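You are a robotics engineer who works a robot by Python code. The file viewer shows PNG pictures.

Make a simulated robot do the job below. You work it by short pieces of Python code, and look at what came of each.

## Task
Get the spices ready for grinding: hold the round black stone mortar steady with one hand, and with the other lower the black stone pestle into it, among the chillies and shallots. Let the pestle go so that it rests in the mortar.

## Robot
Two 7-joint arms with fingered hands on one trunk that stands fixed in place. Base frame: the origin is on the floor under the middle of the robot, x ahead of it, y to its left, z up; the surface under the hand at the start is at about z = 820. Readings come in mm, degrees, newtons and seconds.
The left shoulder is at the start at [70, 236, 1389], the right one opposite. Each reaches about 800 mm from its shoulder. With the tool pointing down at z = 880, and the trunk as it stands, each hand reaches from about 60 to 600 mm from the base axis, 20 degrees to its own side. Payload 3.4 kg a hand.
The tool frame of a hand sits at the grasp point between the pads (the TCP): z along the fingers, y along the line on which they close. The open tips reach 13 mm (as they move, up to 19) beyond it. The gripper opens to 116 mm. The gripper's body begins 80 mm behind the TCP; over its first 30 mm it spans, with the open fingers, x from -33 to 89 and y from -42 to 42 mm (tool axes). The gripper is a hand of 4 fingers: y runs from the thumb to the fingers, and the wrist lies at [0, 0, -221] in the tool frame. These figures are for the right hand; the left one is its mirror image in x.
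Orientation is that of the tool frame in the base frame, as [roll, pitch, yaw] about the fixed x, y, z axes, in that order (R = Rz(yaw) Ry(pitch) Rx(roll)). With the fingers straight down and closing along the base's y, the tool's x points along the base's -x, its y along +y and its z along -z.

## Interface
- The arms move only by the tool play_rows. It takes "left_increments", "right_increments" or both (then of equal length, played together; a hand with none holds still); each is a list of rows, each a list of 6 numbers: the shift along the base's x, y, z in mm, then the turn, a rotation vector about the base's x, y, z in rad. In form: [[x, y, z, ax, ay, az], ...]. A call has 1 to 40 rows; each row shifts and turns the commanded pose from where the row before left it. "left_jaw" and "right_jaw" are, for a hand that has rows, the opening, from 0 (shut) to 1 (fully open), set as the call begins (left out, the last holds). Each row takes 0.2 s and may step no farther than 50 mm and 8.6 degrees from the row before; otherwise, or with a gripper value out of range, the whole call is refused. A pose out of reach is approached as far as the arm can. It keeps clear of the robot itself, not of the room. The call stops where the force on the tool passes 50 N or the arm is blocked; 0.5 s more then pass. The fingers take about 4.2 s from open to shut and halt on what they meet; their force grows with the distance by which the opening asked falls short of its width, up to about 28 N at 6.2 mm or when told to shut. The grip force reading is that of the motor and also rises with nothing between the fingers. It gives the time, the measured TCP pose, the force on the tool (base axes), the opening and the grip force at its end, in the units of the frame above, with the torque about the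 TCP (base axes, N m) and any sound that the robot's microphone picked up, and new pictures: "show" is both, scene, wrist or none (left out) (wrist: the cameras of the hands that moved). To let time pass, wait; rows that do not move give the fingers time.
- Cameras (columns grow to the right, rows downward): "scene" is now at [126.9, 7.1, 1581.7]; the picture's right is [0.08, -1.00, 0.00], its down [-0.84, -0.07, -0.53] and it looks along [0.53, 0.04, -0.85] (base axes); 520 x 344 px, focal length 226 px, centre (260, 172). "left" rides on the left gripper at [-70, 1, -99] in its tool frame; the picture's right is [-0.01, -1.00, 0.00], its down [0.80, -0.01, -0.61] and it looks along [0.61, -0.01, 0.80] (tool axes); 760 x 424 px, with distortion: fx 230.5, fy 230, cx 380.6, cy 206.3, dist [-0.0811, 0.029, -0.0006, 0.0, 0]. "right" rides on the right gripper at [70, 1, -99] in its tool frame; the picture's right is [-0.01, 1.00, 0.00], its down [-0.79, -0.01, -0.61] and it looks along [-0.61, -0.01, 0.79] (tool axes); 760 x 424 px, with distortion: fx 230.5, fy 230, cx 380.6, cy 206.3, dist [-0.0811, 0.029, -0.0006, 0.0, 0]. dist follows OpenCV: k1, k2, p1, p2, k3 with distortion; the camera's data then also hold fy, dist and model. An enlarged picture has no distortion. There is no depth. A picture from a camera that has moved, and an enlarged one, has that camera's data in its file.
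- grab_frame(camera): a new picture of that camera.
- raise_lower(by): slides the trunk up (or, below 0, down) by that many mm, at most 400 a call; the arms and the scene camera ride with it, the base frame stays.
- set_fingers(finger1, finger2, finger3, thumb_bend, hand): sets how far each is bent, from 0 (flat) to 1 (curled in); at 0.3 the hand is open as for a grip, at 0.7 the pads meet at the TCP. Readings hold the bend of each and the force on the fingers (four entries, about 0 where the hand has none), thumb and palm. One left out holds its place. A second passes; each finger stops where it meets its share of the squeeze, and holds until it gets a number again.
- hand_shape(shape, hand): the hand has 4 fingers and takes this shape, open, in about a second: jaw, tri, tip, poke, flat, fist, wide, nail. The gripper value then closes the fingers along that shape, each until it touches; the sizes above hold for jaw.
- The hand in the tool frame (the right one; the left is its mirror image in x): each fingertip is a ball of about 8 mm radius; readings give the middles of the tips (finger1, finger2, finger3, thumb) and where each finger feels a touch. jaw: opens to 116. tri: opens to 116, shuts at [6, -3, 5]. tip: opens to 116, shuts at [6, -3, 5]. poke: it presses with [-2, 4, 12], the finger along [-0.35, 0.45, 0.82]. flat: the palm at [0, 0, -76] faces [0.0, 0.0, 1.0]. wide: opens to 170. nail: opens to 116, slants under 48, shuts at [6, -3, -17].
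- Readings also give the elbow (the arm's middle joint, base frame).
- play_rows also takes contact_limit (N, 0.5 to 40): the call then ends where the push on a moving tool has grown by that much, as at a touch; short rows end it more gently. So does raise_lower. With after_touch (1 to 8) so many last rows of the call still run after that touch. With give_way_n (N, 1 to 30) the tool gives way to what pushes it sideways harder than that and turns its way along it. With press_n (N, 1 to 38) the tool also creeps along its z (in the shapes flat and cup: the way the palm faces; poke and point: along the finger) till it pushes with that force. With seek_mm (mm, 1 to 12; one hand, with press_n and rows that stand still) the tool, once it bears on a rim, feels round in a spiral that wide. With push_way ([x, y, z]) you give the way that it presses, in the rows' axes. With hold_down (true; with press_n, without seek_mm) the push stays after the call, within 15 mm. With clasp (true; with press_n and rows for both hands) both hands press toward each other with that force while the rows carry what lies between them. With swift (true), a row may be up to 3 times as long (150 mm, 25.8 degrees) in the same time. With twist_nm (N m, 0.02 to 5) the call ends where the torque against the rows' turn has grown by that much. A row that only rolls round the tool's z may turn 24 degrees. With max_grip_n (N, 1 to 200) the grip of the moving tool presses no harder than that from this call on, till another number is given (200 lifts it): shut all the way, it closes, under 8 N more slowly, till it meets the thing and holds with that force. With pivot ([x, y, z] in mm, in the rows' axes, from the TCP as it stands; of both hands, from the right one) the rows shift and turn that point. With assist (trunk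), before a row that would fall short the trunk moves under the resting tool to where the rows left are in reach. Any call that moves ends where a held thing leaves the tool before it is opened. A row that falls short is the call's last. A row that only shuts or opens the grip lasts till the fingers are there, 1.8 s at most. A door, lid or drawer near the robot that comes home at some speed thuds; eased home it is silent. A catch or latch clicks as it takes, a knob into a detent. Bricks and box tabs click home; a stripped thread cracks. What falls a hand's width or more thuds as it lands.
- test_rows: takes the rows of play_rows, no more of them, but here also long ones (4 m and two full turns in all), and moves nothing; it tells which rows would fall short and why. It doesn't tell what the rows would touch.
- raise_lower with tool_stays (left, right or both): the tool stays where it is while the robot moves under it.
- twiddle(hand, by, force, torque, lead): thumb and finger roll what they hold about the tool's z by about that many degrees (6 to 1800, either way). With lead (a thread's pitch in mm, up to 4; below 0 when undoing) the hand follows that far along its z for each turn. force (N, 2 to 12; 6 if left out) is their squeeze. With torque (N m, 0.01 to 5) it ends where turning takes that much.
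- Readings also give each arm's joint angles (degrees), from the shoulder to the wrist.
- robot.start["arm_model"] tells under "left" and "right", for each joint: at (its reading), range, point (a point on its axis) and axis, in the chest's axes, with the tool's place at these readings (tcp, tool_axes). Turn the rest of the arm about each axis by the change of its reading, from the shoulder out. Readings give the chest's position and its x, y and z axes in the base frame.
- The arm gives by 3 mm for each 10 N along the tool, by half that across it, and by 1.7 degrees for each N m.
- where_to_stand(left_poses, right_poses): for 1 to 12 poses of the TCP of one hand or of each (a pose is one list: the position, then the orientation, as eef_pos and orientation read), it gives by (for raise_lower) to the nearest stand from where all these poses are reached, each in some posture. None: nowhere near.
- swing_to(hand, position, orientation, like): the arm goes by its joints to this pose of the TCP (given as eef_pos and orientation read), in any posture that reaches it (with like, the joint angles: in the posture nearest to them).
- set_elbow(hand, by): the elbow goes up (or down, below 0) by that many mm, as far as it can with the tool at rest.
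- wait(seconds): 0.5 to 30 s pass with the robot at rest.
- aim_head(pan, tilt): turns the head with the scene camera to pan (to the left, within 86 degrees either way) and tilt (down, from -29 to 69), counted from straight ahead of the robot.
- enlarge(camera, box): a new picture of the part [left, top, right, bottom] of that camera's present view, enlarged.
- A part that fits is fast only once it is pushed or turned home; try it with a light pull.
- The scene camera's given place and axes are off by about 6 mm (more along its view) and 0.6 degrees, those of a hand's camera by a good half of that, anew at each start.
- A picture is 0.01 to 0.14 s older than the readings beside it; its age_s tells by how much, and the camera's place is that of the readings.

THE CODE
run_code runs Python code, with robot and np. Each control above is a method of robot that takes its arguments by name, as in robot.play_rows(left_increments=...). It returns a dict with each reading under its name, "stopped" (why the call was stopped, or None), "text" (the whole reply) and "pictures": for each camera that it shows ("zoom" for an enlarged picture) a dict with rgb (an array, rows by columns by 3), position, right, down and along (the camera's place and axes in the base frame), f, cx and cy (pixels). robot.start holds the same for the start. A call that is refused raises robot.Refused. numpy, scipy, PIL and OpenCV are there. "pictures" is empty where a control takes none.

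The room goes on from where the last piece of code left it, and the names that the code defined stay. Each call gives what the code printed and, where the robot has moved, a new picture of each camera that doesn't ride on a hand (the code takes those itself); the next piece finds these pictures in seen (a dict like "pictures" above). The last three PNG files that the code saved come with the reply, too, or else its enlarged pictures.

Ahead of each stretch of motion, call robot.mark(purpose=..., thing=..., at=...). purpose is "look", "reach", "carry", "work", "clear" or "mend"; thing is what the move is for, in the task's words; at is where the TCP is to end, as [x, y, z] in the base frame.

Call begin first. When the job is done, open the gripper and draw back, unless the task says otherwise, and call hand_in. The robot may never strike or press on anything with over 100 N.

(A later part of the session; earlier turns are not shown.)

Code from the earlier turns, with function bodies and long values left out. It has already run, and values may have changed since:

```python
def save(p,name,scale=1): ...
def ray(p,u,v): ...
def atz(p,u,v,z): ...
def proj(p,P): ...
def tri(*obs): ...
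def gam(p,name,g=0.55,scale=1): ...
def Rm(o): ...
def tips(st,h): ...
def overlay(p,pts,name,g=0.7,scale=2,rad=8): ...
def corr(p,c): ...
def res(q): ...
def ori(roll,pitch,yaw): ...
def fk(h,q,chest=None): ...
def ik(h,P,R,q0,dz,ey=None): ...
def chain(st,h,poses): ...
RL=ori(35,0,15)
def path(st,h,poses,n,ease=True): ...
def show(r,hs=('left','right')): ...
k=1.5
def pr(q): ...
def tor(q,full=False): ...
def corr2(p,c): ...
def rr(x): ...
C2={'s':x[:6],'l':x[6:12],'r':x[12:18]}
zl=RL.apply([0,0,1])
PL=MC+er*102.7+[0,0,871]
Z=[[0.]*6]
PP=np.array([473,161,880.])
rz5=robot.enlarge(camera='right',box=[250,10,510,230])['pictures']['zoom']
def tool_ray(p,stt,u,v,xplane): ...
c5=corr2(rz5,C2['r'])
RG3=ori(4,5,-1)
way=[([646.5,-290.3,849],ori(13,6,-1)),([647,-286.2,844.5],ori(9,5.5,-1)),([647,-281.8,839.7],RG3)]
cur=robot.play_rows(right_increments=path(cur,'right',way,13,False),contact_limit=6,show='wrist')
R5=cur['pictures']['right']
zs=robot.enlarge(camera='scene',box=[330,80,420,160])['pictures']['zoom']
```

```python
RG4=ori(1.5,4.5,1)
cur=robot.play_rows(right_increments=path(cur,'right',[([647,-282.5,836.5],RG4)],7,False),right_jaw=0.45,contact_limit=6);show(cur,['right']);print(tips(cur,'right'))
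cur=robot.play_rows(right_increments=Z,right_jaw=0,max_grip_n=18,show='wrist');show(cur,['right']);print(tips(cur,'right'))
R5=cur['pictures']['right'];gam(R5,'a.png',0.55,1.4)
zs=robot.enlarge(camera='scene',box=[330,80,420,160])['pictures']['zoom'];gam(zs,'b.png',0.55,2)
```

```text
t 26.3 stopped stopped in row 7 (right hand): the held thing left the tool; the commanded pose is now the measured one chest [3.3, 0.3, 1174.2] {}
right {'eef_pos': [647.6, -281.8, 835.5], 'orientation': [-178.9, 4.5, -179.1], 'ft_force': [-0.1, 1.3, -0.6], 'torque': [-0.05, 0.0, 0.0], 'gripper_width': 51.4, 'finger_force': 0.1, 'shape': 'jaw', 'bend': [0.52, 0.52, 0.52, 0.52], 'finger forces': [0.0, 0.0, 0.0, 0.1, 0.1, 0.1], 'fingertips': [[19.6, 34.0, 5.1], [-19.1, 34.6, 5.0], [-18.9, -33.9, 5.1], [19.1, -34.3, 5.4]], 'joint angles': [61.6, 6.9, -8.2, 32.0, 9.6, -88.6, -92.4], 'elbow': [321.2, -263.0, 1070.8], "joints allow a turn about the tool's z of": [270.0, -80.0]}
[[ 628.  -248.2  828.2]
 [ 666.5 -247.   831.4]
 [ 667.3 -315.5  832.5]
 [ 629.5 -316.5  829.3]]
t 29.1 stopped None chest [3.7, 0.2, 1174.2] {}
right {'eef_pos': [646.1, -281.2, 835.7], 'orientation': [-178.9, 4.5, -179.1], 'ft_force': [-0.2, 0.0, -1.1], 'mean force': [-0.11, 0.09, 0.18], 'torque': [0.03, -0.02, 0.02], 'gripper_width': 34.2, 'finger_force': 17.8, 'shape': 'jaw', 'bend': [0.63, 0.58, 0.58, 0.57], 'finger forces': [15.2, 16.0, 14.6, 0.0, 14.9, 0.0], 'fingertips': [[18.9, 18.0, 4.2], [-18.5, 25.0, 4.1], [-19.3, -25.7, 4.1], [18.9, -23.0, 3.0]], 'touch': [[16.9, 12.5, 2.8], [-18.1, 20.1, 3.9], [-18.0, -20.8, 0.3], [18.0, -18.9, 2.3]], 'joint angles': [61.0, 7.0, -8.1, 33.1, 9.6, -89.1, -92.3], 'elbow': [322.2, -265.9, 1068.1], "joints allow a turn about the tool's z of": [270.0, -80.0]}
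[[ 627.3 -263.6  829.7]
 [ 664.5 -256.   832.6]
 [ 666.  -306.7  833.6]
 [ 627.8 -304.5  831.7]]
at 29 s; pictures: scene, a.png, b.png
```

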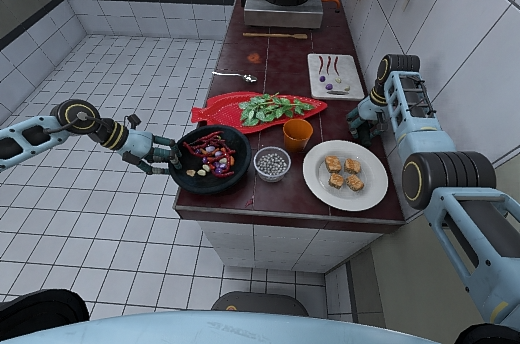

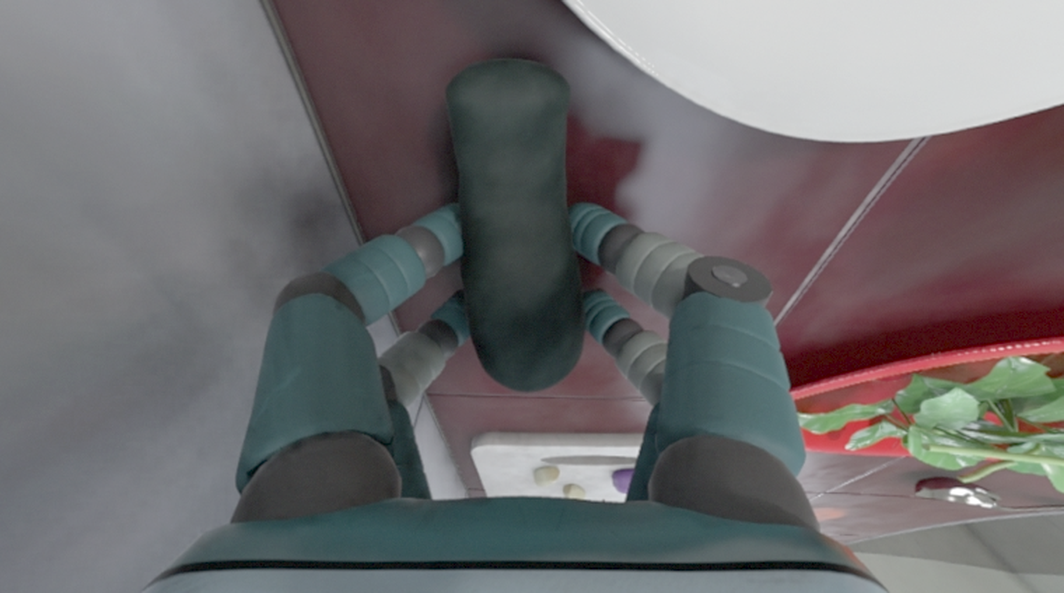

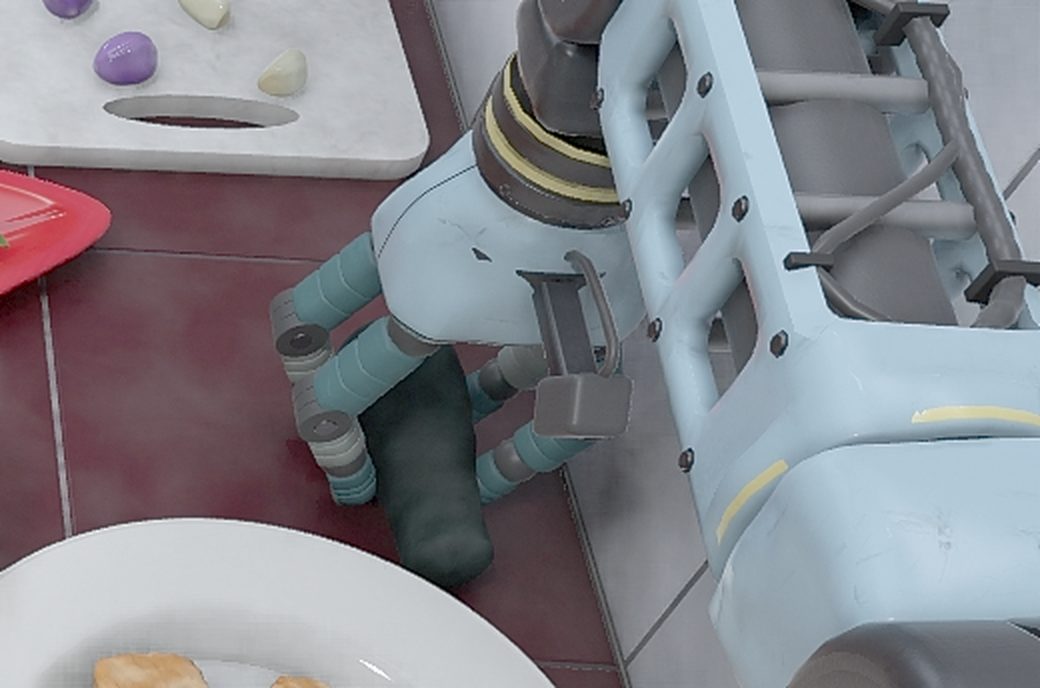

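```python
robot.mark(purpose='carry',thing='black stone pestle',at=[473,161,882])
cur=robot.play_rows(right_increments=[[0,0,d,0,0,0] for d in (3,5,8)]+[[0,2,11,0,0,0],[-1,5,13,0,0,0]],show='wrist');show(cur,['right'])
gam(cur['pictures']['right'],'a.png',0.55,1.4)
if cur['stopped'] is None and cur['right_gripper_width']>30:
    RP=ori(0,5,70)
    way=[([637,-240,922],ori(4,7,5)),([615,-150,950],ori(4,10,17)),([560,20,952],ori(1,9,44)),([PP[0],PP[1],925],RP)]
    rows=path(cur,'right',way,26);t=robot.test_rows(right_increments=rows)['text'];print(t)
    if t.startswith('every'):
        cur=robot.play_rows(right_increments=rows,show='wrist');show(cur)
        R4=cur['pictures']['right'];L4=robot.grab_frame(camera='left')['pictures']['left'];gam(R4,'a.png',0.6,1.4);gam(L4,'b.png',0.6,1.4)
        zz=robot.enlarge(camera='scene',box=[135,95,285,205])['pictures']['zoom'];gam(zz,'c.png',0.55,2)
```

```text
t 31.0 stopped None chest [3.6, 0.2, 1174.2] {}
right {'eef_pos': [645.9, -273.1, 878.3], 'orientation': [-178.9, 4.5, -179.1], 'ft_force': [-0.1, 0.2, -2.4], 'torque': [0.05, -0.01, 0.01], 'gripper_width': 34.2, 'finger_force': 18.0, 'shape': 'jaw', 'bend': [0.63, 0.58, 0.58, 0.57], 'finger forces': [15.2, 15.9, 14.6, 0.0, 14.7, 0.1], 'fingertips': [[18.9, 18.0, 4.2], [-18.5, 25.0, 4.1], [-19.3, -25.7, 4.1], [18.9, -23.0, 3.0]], 'touch': [[16.9, 13.0, 3.0], [-17.6, 19.7, 3.7], [-18.2, -21.4, 1.3], [18.6, -18.9, 1.8]], 'joint angles': [61.1, 7.1, -8.2, 41.1, 9.7, -97.0, -91.0], 'elbow': [322.8, -263.8, 1067.2], "joints allow a turn about the tool's z of": [280.0, -90.0]}
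every row is in reach
right fingertips at the last pose, as now bent (base frame): [[450.0, 148.0, 918.0], [456.0, 186.0, 921.0], [504.0, 168.0, 921.0], [488.0, 134.0, 919.0]]
t 37.6 stopped None chest [3.7, 1.5, 1174.0] {}
left {'eef_pos': [455.3, 260.7, 871.9], 'orientation': [-145.0, 0.0, -165.0], 'ft_force': [-1.8, -2.6, 0.2], 'torque': [-0.1, 0.01, 0.0], 'gripper_width': 17.8, 'finger_force': 11.9, 'shape': 'jaw', 'bend': [0.67, 0.66, 0.64, 0.63], 'finger forces': [9.3, 10.8, 13.0, 0.0, 9.1, 0.0], 'fingertips': [[-19.2, 12.8, 3.9], [19.4, 14.5, 5.3], [18.6, -18.0, 5.0], [-18.7, -18.0, 3.8]], 'touch': [[-17.4, 8.8, 4.8], [18.0, 9.5, 5.1], [18.6, -11.8, 6.3], [-19.5, -13.5, 5.8]], 'joint angles': [47.5, 76.0, -63.0, 104.9, -73.0, 56.9, -59.1], 'elbow': [144.7, 496.3, 1122.9]}
right {'eef_pos': [472.4, 159.9, 923.6], 'orientation': [179.8, 5.1, -110.2], 'ft_force': [0.0, 0.0, -2.9], 'torque': [0.02, -0.02, -0.01], 'gripper_width': 34.2, 'finger_force': 18.3, 'shape': 'jaw', 'bend': [0.63, 0.58, 0.58, 0.57], 'finger forces': [15.5, 16.5, 14.7, 0.1, 15.9, 0.1], 'fingertips': [[18.9, 18.0, 4.2], [-18.5, 25.0, 4.1], [-18.6, -24.4, 4.0], [18.8, -24.5, 2.4]], 'touch': [[16.7, 13.2, 3.0], [-18.2, 20.0, 4.9], [-18.8, -20.4, 1.1], [17.8, -18.8, 2.3]], 'joint angles': [69.8, -19.7, -63.9, 52.0, 54.7, -96.6, -96.4], 'elbow': [306.7, -121.1, 1102.0], "joints allow a turn about the tool's z of": [50.0, -80.0]}
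at 38 s; pictures: scene, a.png, b.png, c.png
```

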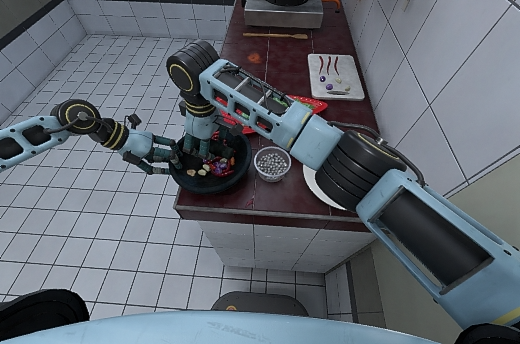

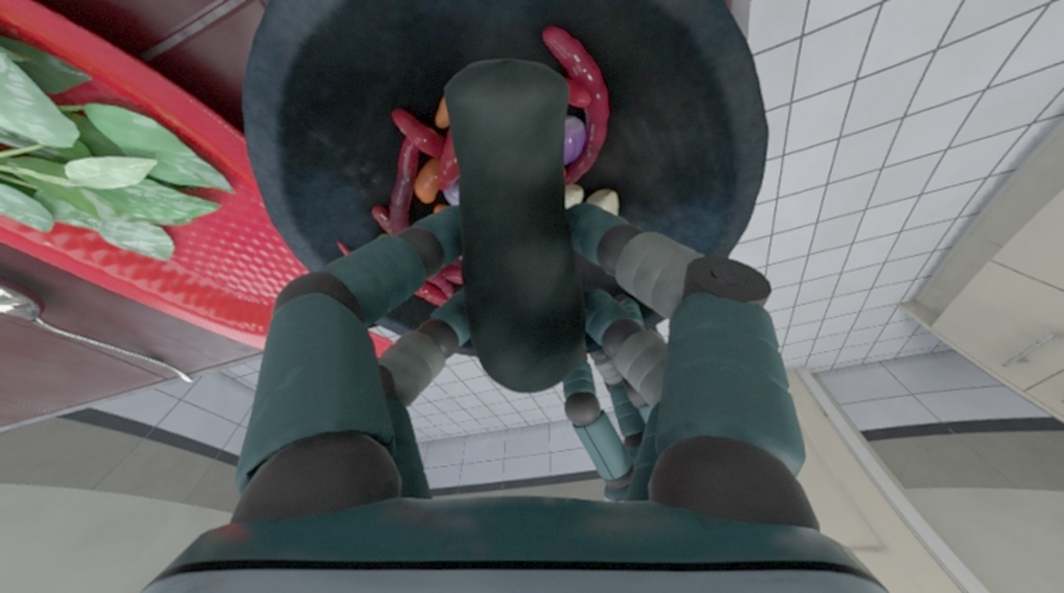

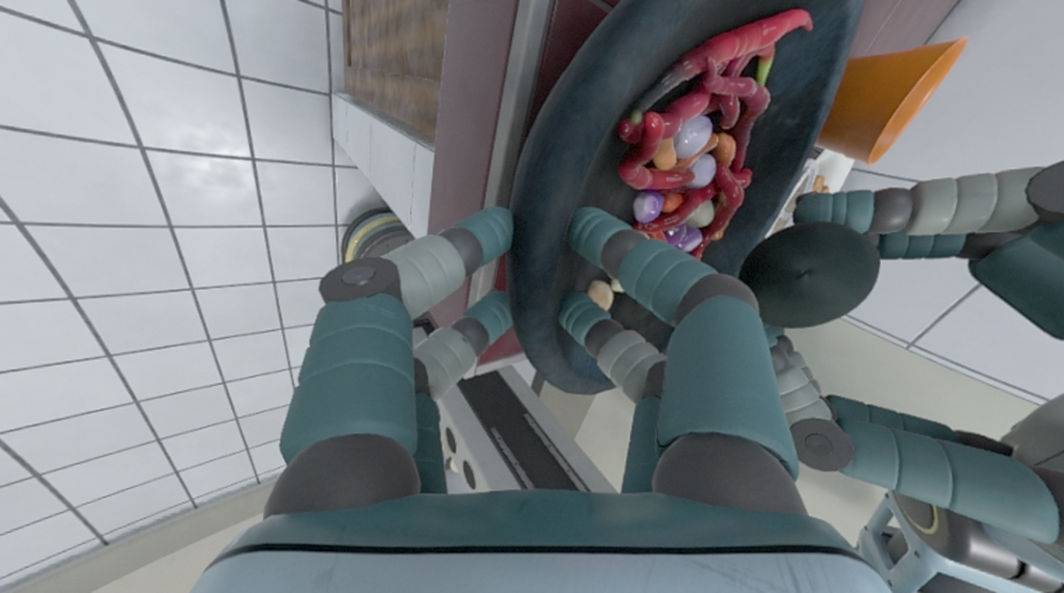

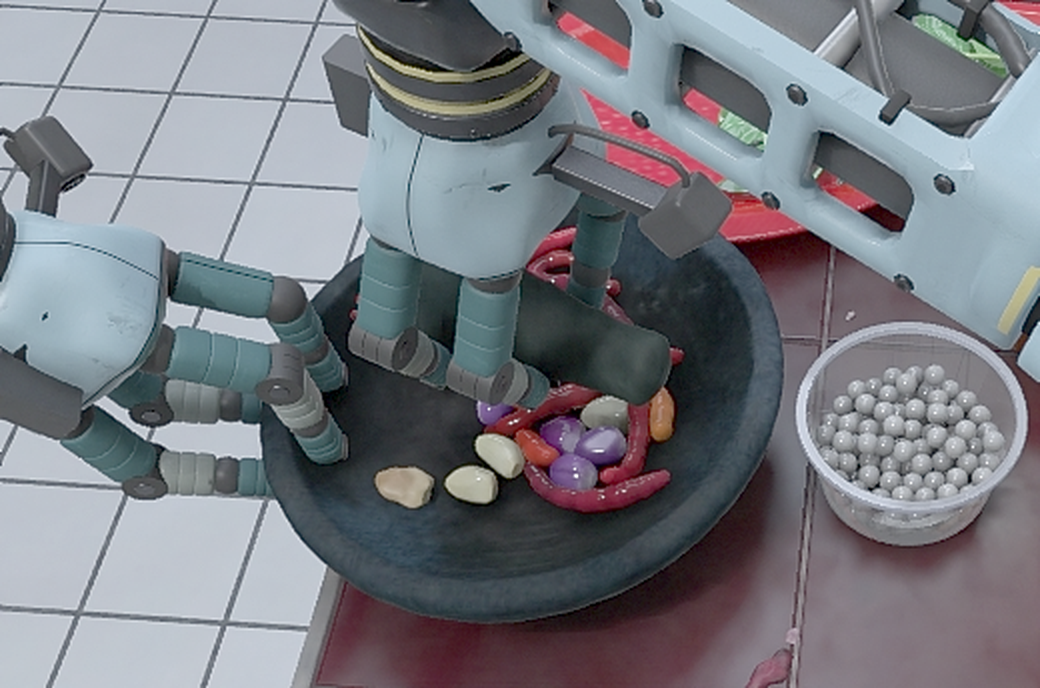

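```python
RP=ori(0,1,77)
rows=path(cur,'right',[([473,164,900],RP)],5,False)+[[0,0,-2,0,0,0]]*13
t=robot.test_rows(right_increments=rows)['text'];print(t)
if t.startswith('every'):
    robot.mark(purpose='carry',thing='black stone pestle',at=[473,164,882])
    cur=robot.play_rows(right_increments=rows,contact_limit=3,show='wrist');show(cur)
    R4=cur['pictures']['right'];L4=robot.grab_frame(camera='left')['pictures']['left'];gam(R4,'a.png',0.6,1.4);gam(L4,'b.png',0.6,1.4)
    zz=robot.enlarge(camera='scene',box=[135,95,285,205])['pictures']['zoom'];gam(zz,'c.png',0.55,2)
```

```text
every row is in reach
right fingertips at the last pose, as now bent (base frame): [[452.0, 149.0, 869.0], [454.0, 187.0, 870.0], [502.0, 176.0, 870.0], [493.0, 140.0, 871.0]]
t 42.5 stopped stopped in row 18 (right hand): the force on the tool changed by as much as was asked; the commanded pose now lies on the row's line, as far along as the tool got chest [3.8, 1.6, 1173.8] {}
left {'eef_pos': [455.4, 260.7, 871.9], 'orientation': [-145.0, 0.0, -165.0], 'ft_force': [-0.6, -2.0, 0.1], 'torque': [-0.04, 0.02, 0.02], 'gripper_width': 18.0, 'finger_force': 12.0, 'shape': 'jaw', 'bend': [0.66, 0.66, 0.64, 0.63], 'finger forces': [9.3, 11.1, 12.8, 0.1, 9.5, 0.0], 'fingertips': [[-19.2, 12.8, 3.9], [19.4, 14.5, 5.3], [18.6, -18.0, 5.0], [-18.7, -18.0, 3.8]], 'touch': [[-17.4, 8.1, 4.7], [17.6, 9.6, 5.3], [19.2, -11.8, 5.8], [-19.3, -13.0, 6.5]], 'joint angles': [47.5, 76.1, -62.9, 104.9, -73.0, 56.9, -59.1], 'elbow': [144.7, 496.3, 1122.9]}
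right {'eef_pos': [472.9, 161.2, 880.4], 'orientation': [-179.7, 1.4, -103.3], 'ft_force': [0.2, 0.7, -2.3], 'torque': [0.01, 0.02, 0.03], 'gripper_width': 34.2, 'finger_force': 17.7, 'shape': 'jaw', 'bend': [0.64, 0.58, 0.58, 0.57], 'finger forces': [16.0, 16.1, 14.8, 0.1, 15.4, 0.1], 'fingertips': [[18.9, 18.0, 4.2], [-18.5, 25.0, 4.1], [-18.6, -24.4, 4.0], [18.8, -24.5, 2.4]], 'touch': [[17.0, 12.9, 2.5], [-18.9, 20.0, 4.1], [-18.2, -20.0, 1.2], [16.6, -18.7, 1.7]], 'joint angles': [80.4, -23.3, -91.0, 39.5, 82.1, -83.6, -103.4], 'elbow': [307.9, -105.5, 1132.8], "joints allow a turn about the tool's z of": [270.0, -60.0]}
at 42 s; pictures: scene, a.png, b.png, c.png
```

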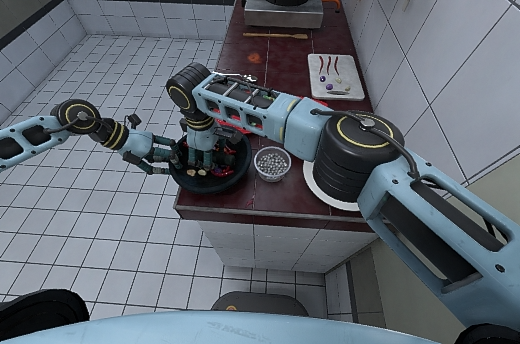

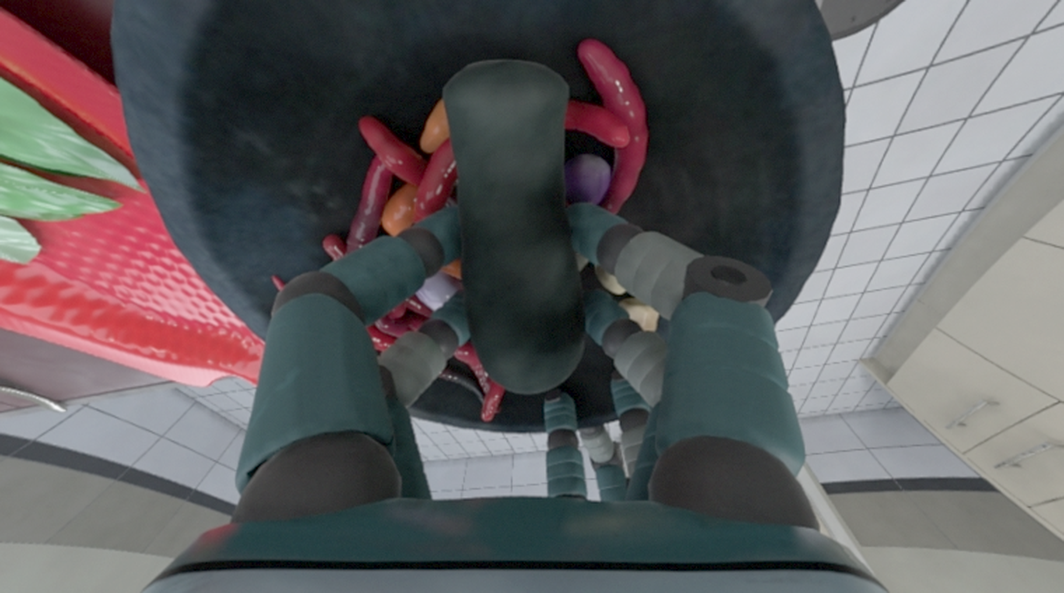

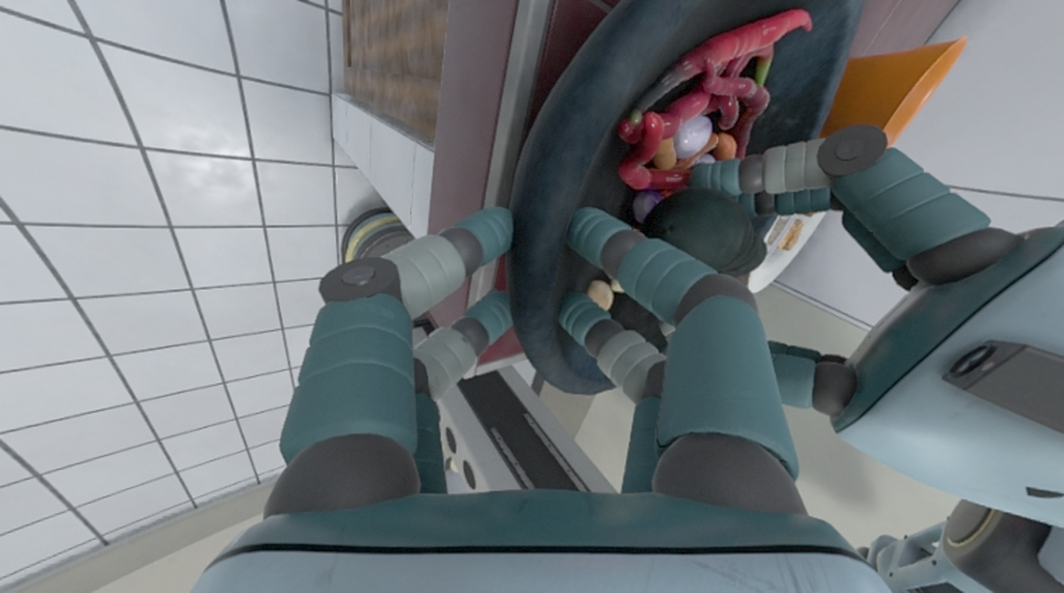

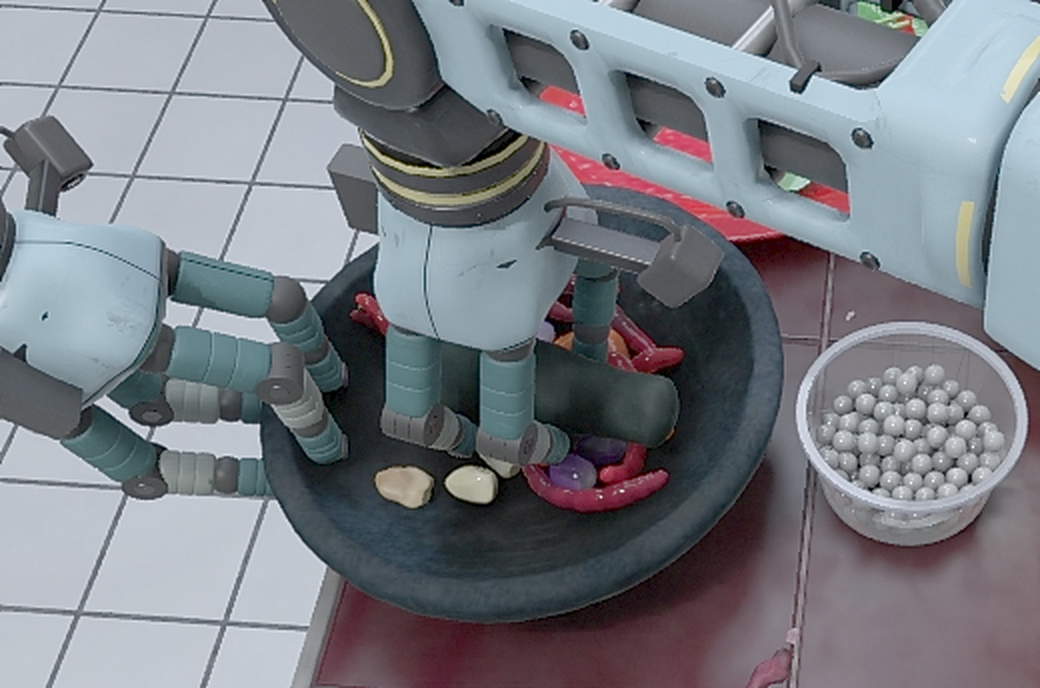

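```python
cur=robot.wait(seconds=0.5);show(cur,['right'])
lz=robot.enlarge(camera='left',box=[410,90,590,220])['pictures']['zoom'];gam(lz,'a.png',0.5,1.5)
print(robot.test_rows(right_increments=[[0,-0.3,-1,0,0,0]]*6)['text'])
```

```text
t 43.0 stopped None chest [3.9, 1.5, 1173.8] {}
right {'eef_pos': [473.0, 161.2, 880.6], 'orientation': [-179.7, 1.4, -103.3], 'ft_force': [0.0, 0.2, -3.0], 'mean force': [0.07, -0.21, -2.45], 'torque': [0.0, 0.01, 0.02], 'gripper_width': 34.2, 'finger_force': 17.9, 'shape': 'jaw', 'bend': [0.64, 0.58, 0.58, 0.57], 'finger forces': [16.1, 16.2, 14.9, 0.1, 15.4, 0.1], 'fingertips': [[18.9, 18.0, 4.2], [-18.5, 25.0, 4.1], [-18.6, -24.4, 4.0], [18.8, -24.5, 2.4]], 'touch': [[16.9, 12.9, 1.7], [-18.5, 20.4, 4.6], [-17.0, -21.3, 1.0], [17.3, -18.8, 0.4]], 'joint angles': [80.4, -23.3, -91.0, 39.5, 82.1, -83.6, -103.4], 'elbow': [307.9, -105.5, 1132.8]}
every row is in reach
right fingertips at the last pose, as now bent (base frame): [[451.0, 145.0, 869.0], [453.0, 183.0, 870.0], [502.0, 172.0, 870.0], [492.0, 136.0, 870.0]]
at 43 s; pictures: scene, a.png
```

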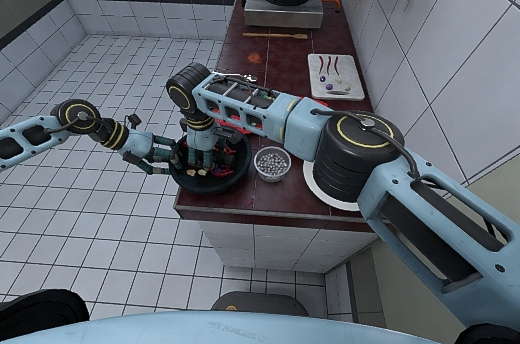

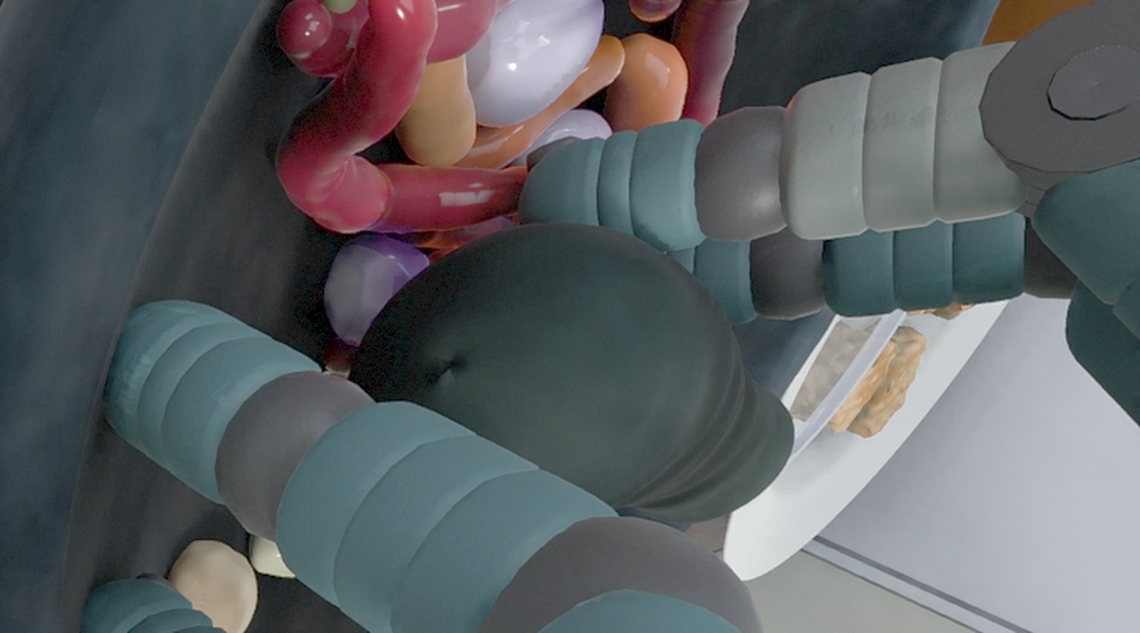

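```python
cur=robot.play_rows(right_increments=[[0,-0.2,-0.8,0,0,0]]*3+Z*3,contact_limit=6,show='wrist');show(cur)
lz=robot.enlarge(camera='left',box=[410,90,590,220])['pictures']['zoom'];gam(lz,'a.png',0.5,1.5)
```

```text
t 44.8 stopped None chest [3.8, 1.5, 1173.8] {}
left {'eef_pos': [455.4, 260.6, 871.8], 'orientation': [-145.0, 0.0, -165.0], 'ft_force': [-1.3, -2.3, -0.4], 'mean force': [-0.47, -2.98, 0.23], 'torque': [-0.04, 0.03, 0.03], 'gripper_width': 18.8, 'finger_force': 11.8, 'shape': 'jaw', 'bend': [0.66, 0.66, 0.64, 0.62], 'finger forces': [9.3, 11.6, 13.2, 0.0, 9.3, 0.1], 'fingertips': [[-19.2, 12.8, 3.9], [19.4, 14.5, 5.3], [19.0, -17.1, 3.7], [-18.7, -18.0, 3.8]], 'touch': [[-18.4, 8.0, 4.5], [17.2, 8.9, 5.0], [19.7, -11.9, 5.6], [-19.0, -13.2, 5.5]], 'joint angles': [47.5, 76.0, -63.0, 104.9, -73.0, 56.9, -59.0], 'elbow': [144.7, 496.3, 1122.9]}
right {'eef_pos': [473.0, 159.6, 876.4], 'orientation': [-179.7, 1.4, -103.3], 'ft_force': [-0.4, 0.0, -2.3], 'mean force': [-0.06, 0.01, -2.58], 'torque': [-0.03, -0.02, -0.02], 'gripper_width': 10.9, 'finger_force': 17.7, 'shape': 'jaw', 'bend': [0.75, 0.72, 0.71, 0.66], 'finger forces': [3.7, 1.2, 1.7, 0.0, 4.1, 0.1], 'fingertips': [[18.7, -1.2, -1.2], [-19.6, 4.4, 1.5], [-18.3, -6.9, 0.9], [19.2, -10.8, 2.5]], 'touch': [[17.3, 7.4, -17.5], [-18.5, 13.4, -20.1], [-15.5, -15.0, -19.1], [18.7, -17.7, -16.5]], 'joint angles': [80.1, -22.8, -91.2, 40.3, 81.9, -83.3, -103.1], 'elbow': [304.9, -105.1, 1130.2], "joints allow a turn about the tool's z of": [120.0, -60.0]}
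at 45 s; pictures: scene, a.png
```

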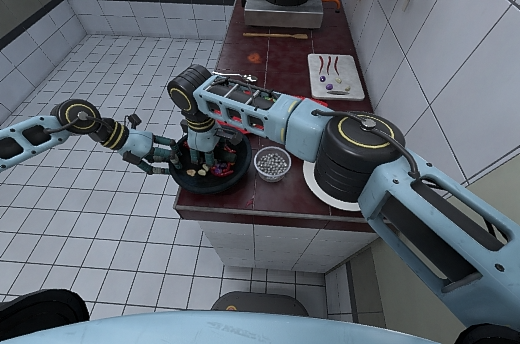

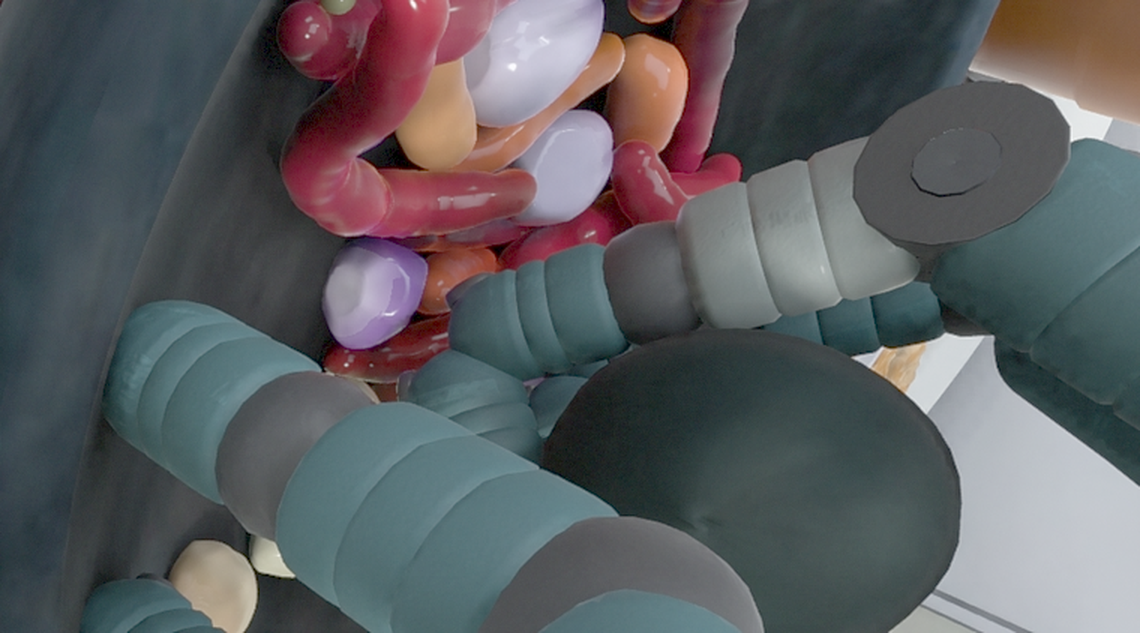

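```python
robot.mark(purpose='carry',thing='black stone pestle',at=[473,160,876])
for j in (0.2,0.28,0.35):
    cur=robot.play_rows(right_increments=Z*2,right_jaw=j,show='wrist');show(cur,['right'])
gam(cur['pictures']['right'],'b.png',0.6,1.4)
lz=robot.enlarge(camera='left',box=[410,90,590,220])['pictures']['zoom'];gam(lz,'a.png',0.5,1.5)
zz=robot.enlarge(camera='scene',box=[135,95,285,205])['pictures']['zoom'];gam(zz,'c.png',0.55,2)
```

```text
t 47.4 stopped None chest [3.7, 1.5, 1173.9] {}
right {'eef_pos': [472.8, 160.0, 876.6], 'orientation': [-179.7, 1.2, -103.4], 'ft_force': [-0.1, 1.4, -0.6], 'mean force': [-0.05, 0.08, -0.78], 'torque': [-0.04, 0.0, -0.03], 'gripper_width': 14.5, 'finger_force': 1.1, 'shape': 'jaw', 'bend': [0.66, 0.67, 0.67, 0.65], 'finger forces': [0.7, 0.7, 0.3, 0.1, 2.0, 0.1], 'fingertips': [[18.9, 14.2, 4.1], [-18.8, 12.0, 3.7], [-19.3, -12.6, 4.3], [18.6, -14.9, 3.4]], 'touch': [[18.5, 11.8, -5.9], [-17.0, 15.7, -14.9], None, [21.0, -15.4, 4.1]], 'joint angles': [80.1, -22.9, -91.2, 40.1, 81.8, -83.3, -103.1], 'elbow': [305.2, -103.9, 1132.6], "joints allow a turn about the tool's z of": [180.0, -60.0]}
t 49.4 stopped None chest [3.5, 1.5, 1173.9] {}
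right {'eef_pos': [472.7, 160.0, 876.8], 'orientation': [-179.6, 1.2, -103.3], 'ft_force': [-0.7, 0.9, -0.6], 'mean force': [-0.56, 0.0, -0.54], 'torque': [-0.02, 0.02, 0.01], 'gripper_width': 32.7, 'finger_force': 0.1, 'shape': 'jaw', 'bend': [0.59, 0.58, 0.58, 0.59], 'finger forces': [0.1, 1.3, 0.6, 0.1, 0.0, 0.1], 'fingertips': [[19.0, 24.3, 5.1], [-19.1, 24.8, 4.8], [-18.4, -25.1, 5.7], [19.4, -24.3, 5.2]], 'touch': [None, [-18.2, 18.3, 3.3], [-18.7, -18.8, 2.1], None], 'joint angles': [80.1, -22.9, -91.1, 40.1, 81.9, -83.4, -103.2], 'elbow': [305.2, -103.9, 1132.6], "joints allow a turn about the tool's z of": [140.0, -60.0]}
t 50.7 stopped None chest [3.4, 1.4, 1173.9] {}
right {'eef_pos': [472.7, 160.4, 877.9], 'orientation': [-179.6, 1.3, -103.5], 'ft_force': [-0.2, -0.1, 0.3], 'mean force': [-0.33, 0.06, 0.2], 'torque': [-0.05, -0.03, 0.02], 'gripper_width': 41.8, 'finger_force': 0.1, 'shape': 'jaw', 'bend': [0.56, 0.55, 0.56, 0.56], 'finger forces': [0.1, 0.8, 0.0, 0.0, 0.8, 0.0], 'fingertips': [[19.3, 29.0, 4.5], [-19.2, 29.9, 4.6], [-19.2, -28.4, 5.5], [18.9, -28.1, 4.8]], 'touch': [None, [-17.4, 24.5, 1.6], None, [13.4, -30.5, 14.1]], 'joint angles': [80.1, -23.0, -91.2, 40.1, 81.8, -83.4, -103.1], 'elbow': [305.2, -103.9, 1132.6], "joints allow a turn about the tool's z of": [140.0, -60.0]}
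at 51 s; pictures: scene, b.png, a.png, c.png
```

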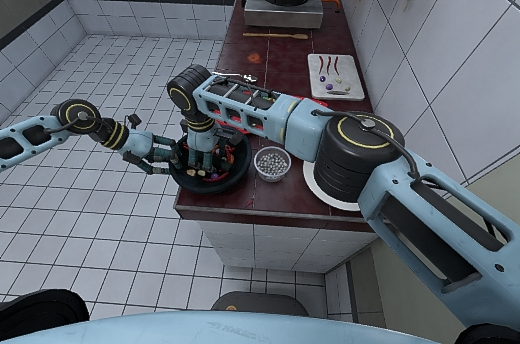

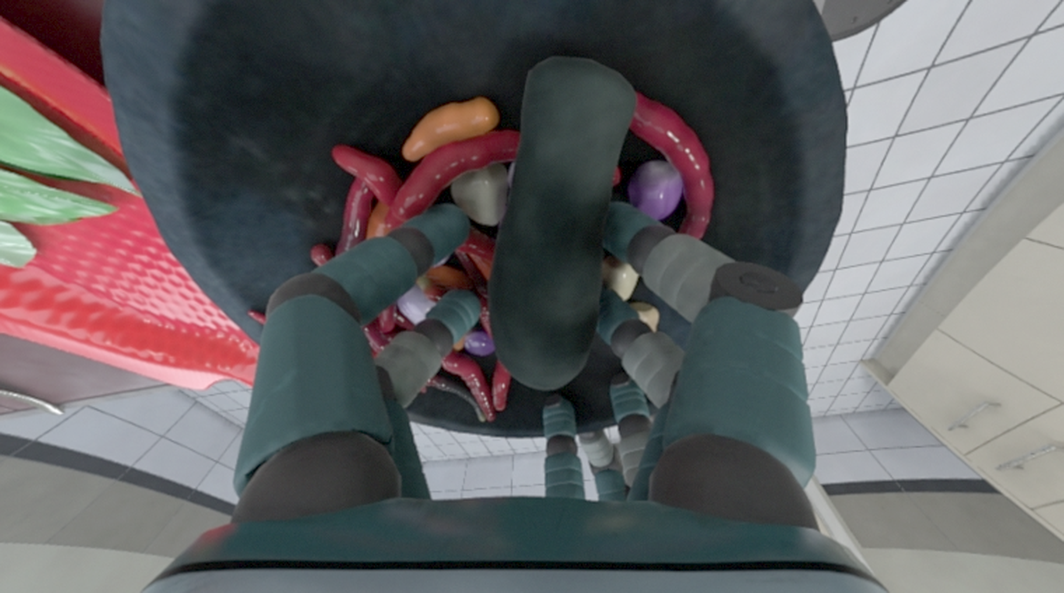

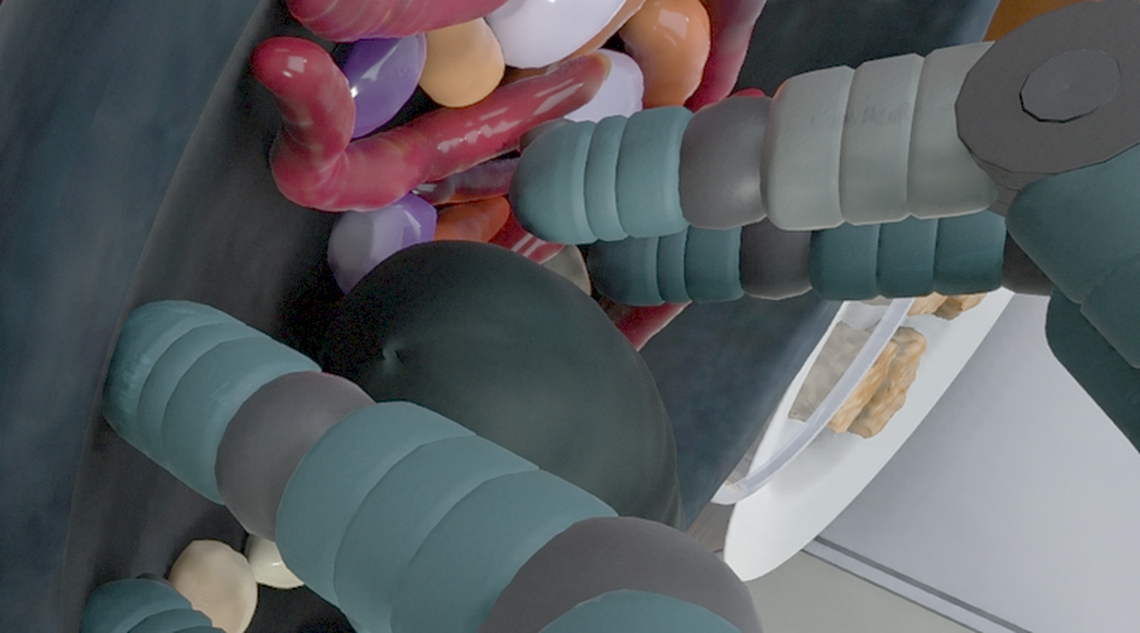

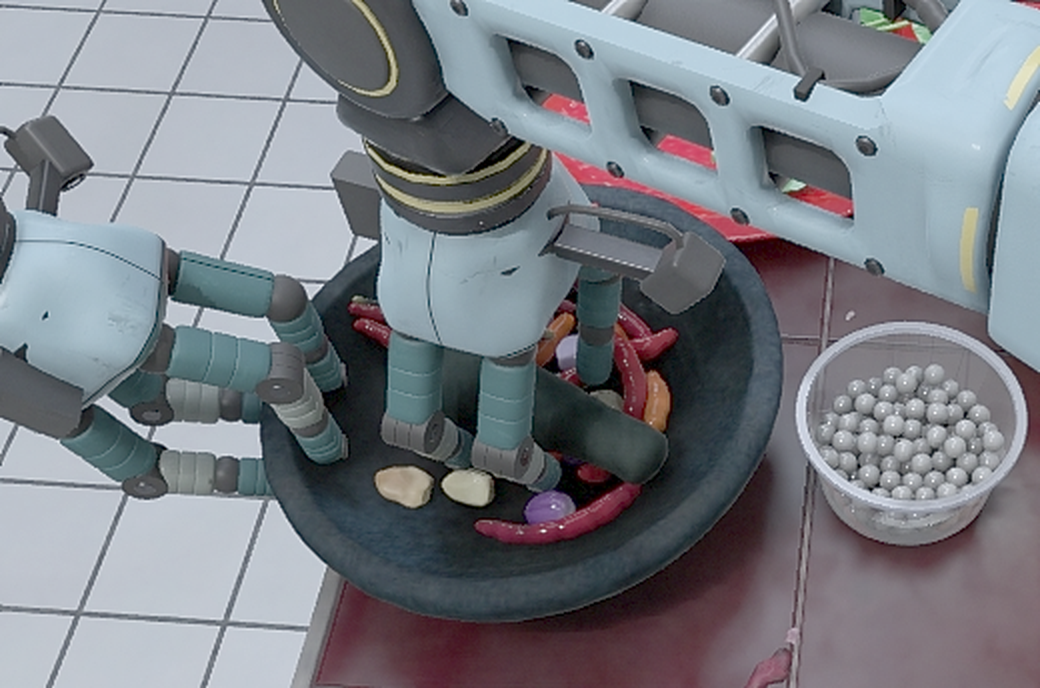

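```python
robot.mark(purpose='clear',thing='black stone pestle',at=[520,10,985])
first=[[-0.3,0,d,0,0,0] for d in (1,1.5,2,3,4,6,9,12)]
tmp=dict(cur);tmp['right_eef_pos']=np.array(cur['right_eef_pos'])+np.array(first)[:,:3].sum(0)
rows=first+path(tmp,'right',[([478,140,950],ori(0,5,72)),([520,10,985],ori(0,14,45))],11)
t=robot.test_rows(right_increments=rows)['text'];print(t)
if t.startswith('every'):
    cur=robot.play_rows(right_increments=rows,right_jaw=0.52,show='wrist');show(cur)
    L4=robot.grab_frame(camera='left')['pictures']['left'];gam(L4,'b.png',0.6,1.4)
    zz=robot.enlarge(camera='scene',box=[135,95,285,205])['pictures']['zoom'];gam(zz,'c.png',0.55,2)
```

```text
every row is in reach
right fingertips at the last pose, as now bent (base frame): [[487.0, 18.0, 975.0], [513.0, 45.0, 985.0], [554.0, 4.0, 984.0], [529.0, -22.0, 975.0]]
t 55.1 stopped None chest [2.8, 1.0, 1173.6] {}
left {'eef_pos': [455.5, 260.7, 871.9], 'orientation': [-145.0, 0.0, -164.9], 'ft_force': [0.2, -1.5, 0.5], 'torque': [-0.07, -0.03, 0.06], 'gripper_width': 18.4, 'finger_force': 12.4, 'shape': 'jaw', 'bend': [0.66, 0.66, 0.64, 0.62], 'finger forces': [9.0, 11.6, 13.1, 0.1, 8.8, 0.0], 'fingertips': [[-19.7, 13.2, 5.9], [19.4, 14.5, 5.3], [19.0, -17.1, 3.7], [-18.1, -18.2, 3.5]], 'touch': [[-17.9, 8.6, 4.6], [18.4, 9.3, 5.2], [19.1, -12.5, 6.2], [-18.3, -13.6, 5.6]], 'joint angles': [47.5, 76.1, -62.9, 104.9, -72.9, 56.9, -59.1], 'elbow': [143.8, 494.9, 1120.9]}
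right {'eef_pos': [519.7, 9.2, 983.3], 'orientation': [179.7, 14.1, -134.8], 'ft_force': [-1.2, 0.7, -0.2], 'torque': [0.02, 0.0, 0.02], 'gripper_width': 60.7, 'finger_force': 0.0, 'shape': 'jaw', 'bend': [0.5, 0.49, 0.49, 0.49], 'finger forces': [0.0, 0.0, 0.0, 0.0, 0.0, 0.0], 'fingertips': [[19.3, 38.7, 4.2], [-19.6, 39.4, 3.9], [-18.9, -37.9, 3.9], [19.0, -37.4, 5.4]], 'joint angles': [85.6, 18.8, -79.9, 86.9, 80.2, -85.1, -68.0], 'elbow': [336.3, -298.9, 1158.1], "joints allow a turn about the tool's z of": [260.0, -100.0]}
at 55 s; pictures: scene, b.png, c.png
```

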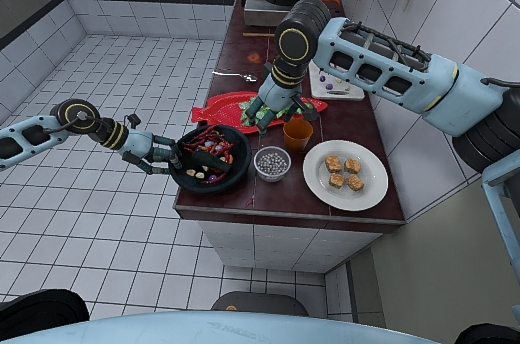

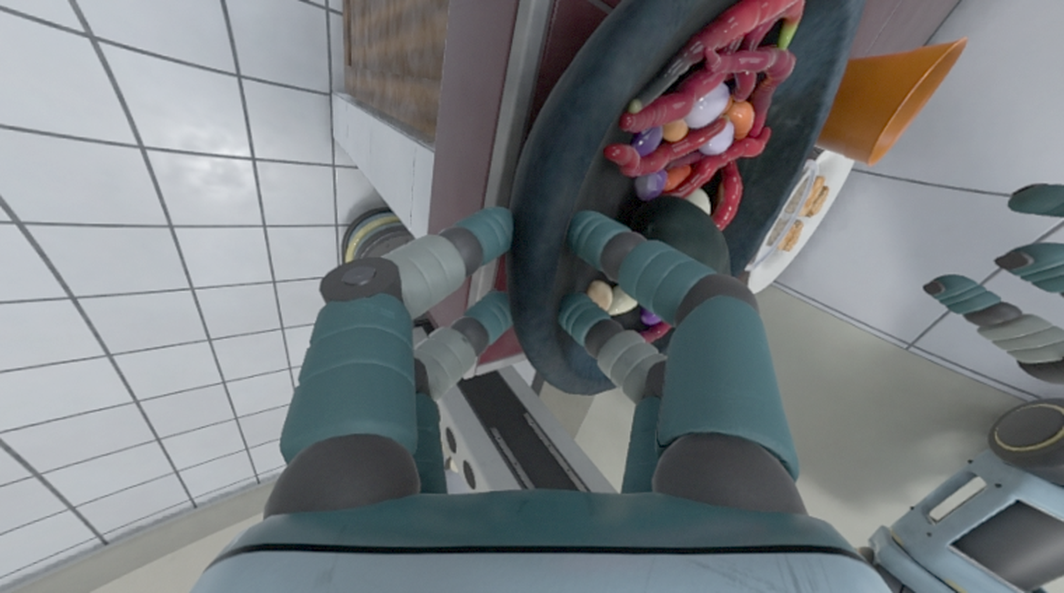

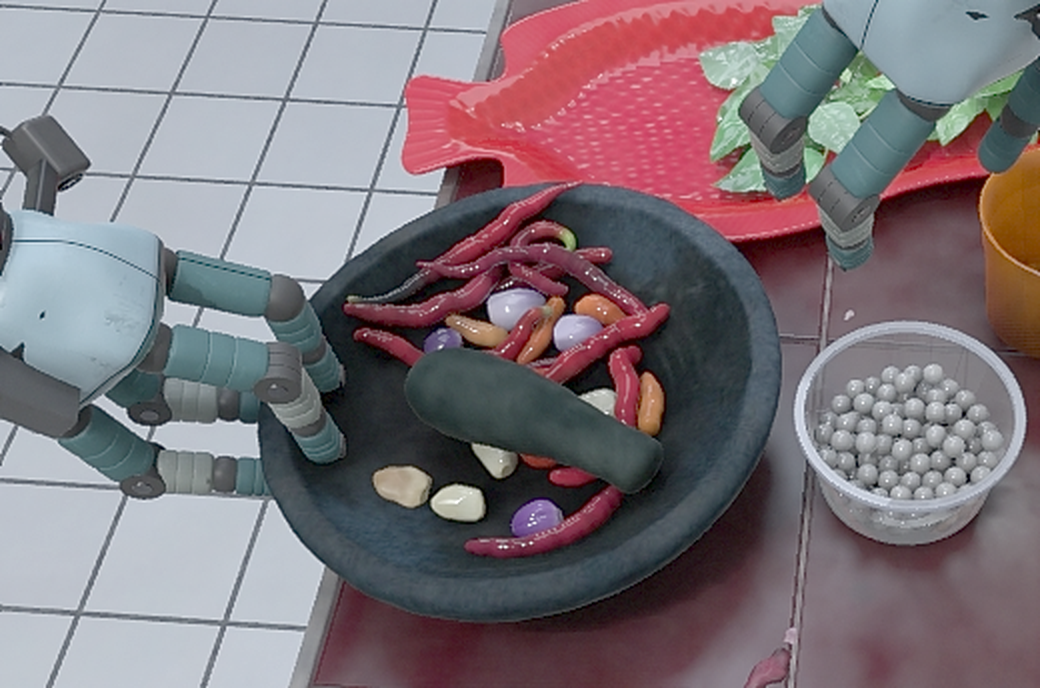

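```python
PE=PL-110*zl+[0,0,30]
robot.mark(purpose='clear',thing='round black stone mortar',at=[float(v) for v in PE])
cur=robot.play_rows(left_increments=Z,left_jaw=0.36);show(cur,['left'])
if cur['left_gripper_width']>32:
    cur=robot.play_rows(left_increments=path(cur,'left',[(PL-40*zl,RL),(PE,RL)],9),left_jaw=0.6,show='wrist');show(cur)
    gam(cur['pictures']['left'],'b.png',0.6,1.4)
zz=robot.enlarge(camera='scene',box=[150,110,270,200])['pictures']['zoom'];gam(zz,'c.png',0.55,2)
zw=robot.enlarge(camera='scene',box=[140,50,420,240])['pictures']['zoom'];gam(zw,'a.png',0.7,2)
```

```text
t 56.3 stopped None chest [2.7, 1.4, 1173.6] {}
left {'eef_pos': [457.0, 260.6, 872.3], 'orientation': [-145.1, 0.1, -165.0], 'ft_force': [0.6, -0.2, 0.1], 'mean force': [0.32, -0.76, 0.32], 'torque': [0.0, -0.03, -0.03], 'gripper_width': 40.8, 'finger_force': 0.0, 'shape': 'jaw', 'bend': [0.56, 0.56, 0.56, 0.56], 'finger forces': [0.1, 0.0, 0.0, 0.1, 0.1, 0.0], 'fingertips': [[-19.4, 28.8, 5.0], [19.3, 28.5, 4.7], [19.4, -29.4, 4.8], [-19.6, -28.2, 4.8]], 'joint angles': [47.5, 76.1, -62.9, 104.9, -73.0, 57.0, -59.1], 'elbow': [144.1, 495.1, 1124.3], "joints allow a turn about the tool's z of": [110.0, -230.0]}
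t 58.6 stopped None chest [2.5, 1.3, 1172.4] {}
left {'eef_pos': [439.9, 322.0, 991.3], 'orientation': [-145.1, 0.1, -165.0], 'ft_force': [0.1, 0.6, 0.3], 'torque': [0.02, 0.01, -0.06], 'gripper_width': 70.3, 'finger_force': 0.0, 'shape': 'jaw', 'bend': [0.46, 0.46, 0.46, 0.45], 'finger forces': [0.1, 0.0, 0.0, 0.0, 0.1, 0.0], 'fingertips': [[-18.9, 42.7, 5.3], [19.6, 43.2, 5.1], [18.7, -43.1, 4.5], [-18.5, -43.0, 5.7]], 'joint angles': [54.4, 87.9, -53.3, 106.3, -60.8, 73.0, -61.4], 'elbow': [109.0, 510.1, 1166.1], "joints allow a turn about the tool's z of": [110.0, -230.0]}
right {'eef_pos': [519.7, 9.0, 982.8], 'orientation': [179.7, 14.1, -134.8], 'ft_force': [0.0, 0.8, 0.3], 'torque': [-0.04, -0.02, 0.01], 'gripper_width': 60.7, 'finger_force': 0.1, 'shape': 'jaw', 'bend': [0.5, 0.49, 0.49, 0.49], 'finger forces': [0.1, 0.1, 0.0, 0.0, 0.0, 0.0], 'fingertips': [[19.3, 38.7, 4.2], [-19.6, 39.4, 3.9], [-18.9, -37.9, 3.9], [19.0, -37.4, 5.4]], 'joint angles': [85.6, 18.9, -80.0, 86.9, 80.2, -85.0, -68.1], 'elbow': [336.6, -299.6, 1156.6]}
at 59 s; pictures: scene, b.png, c.png, a.png
```

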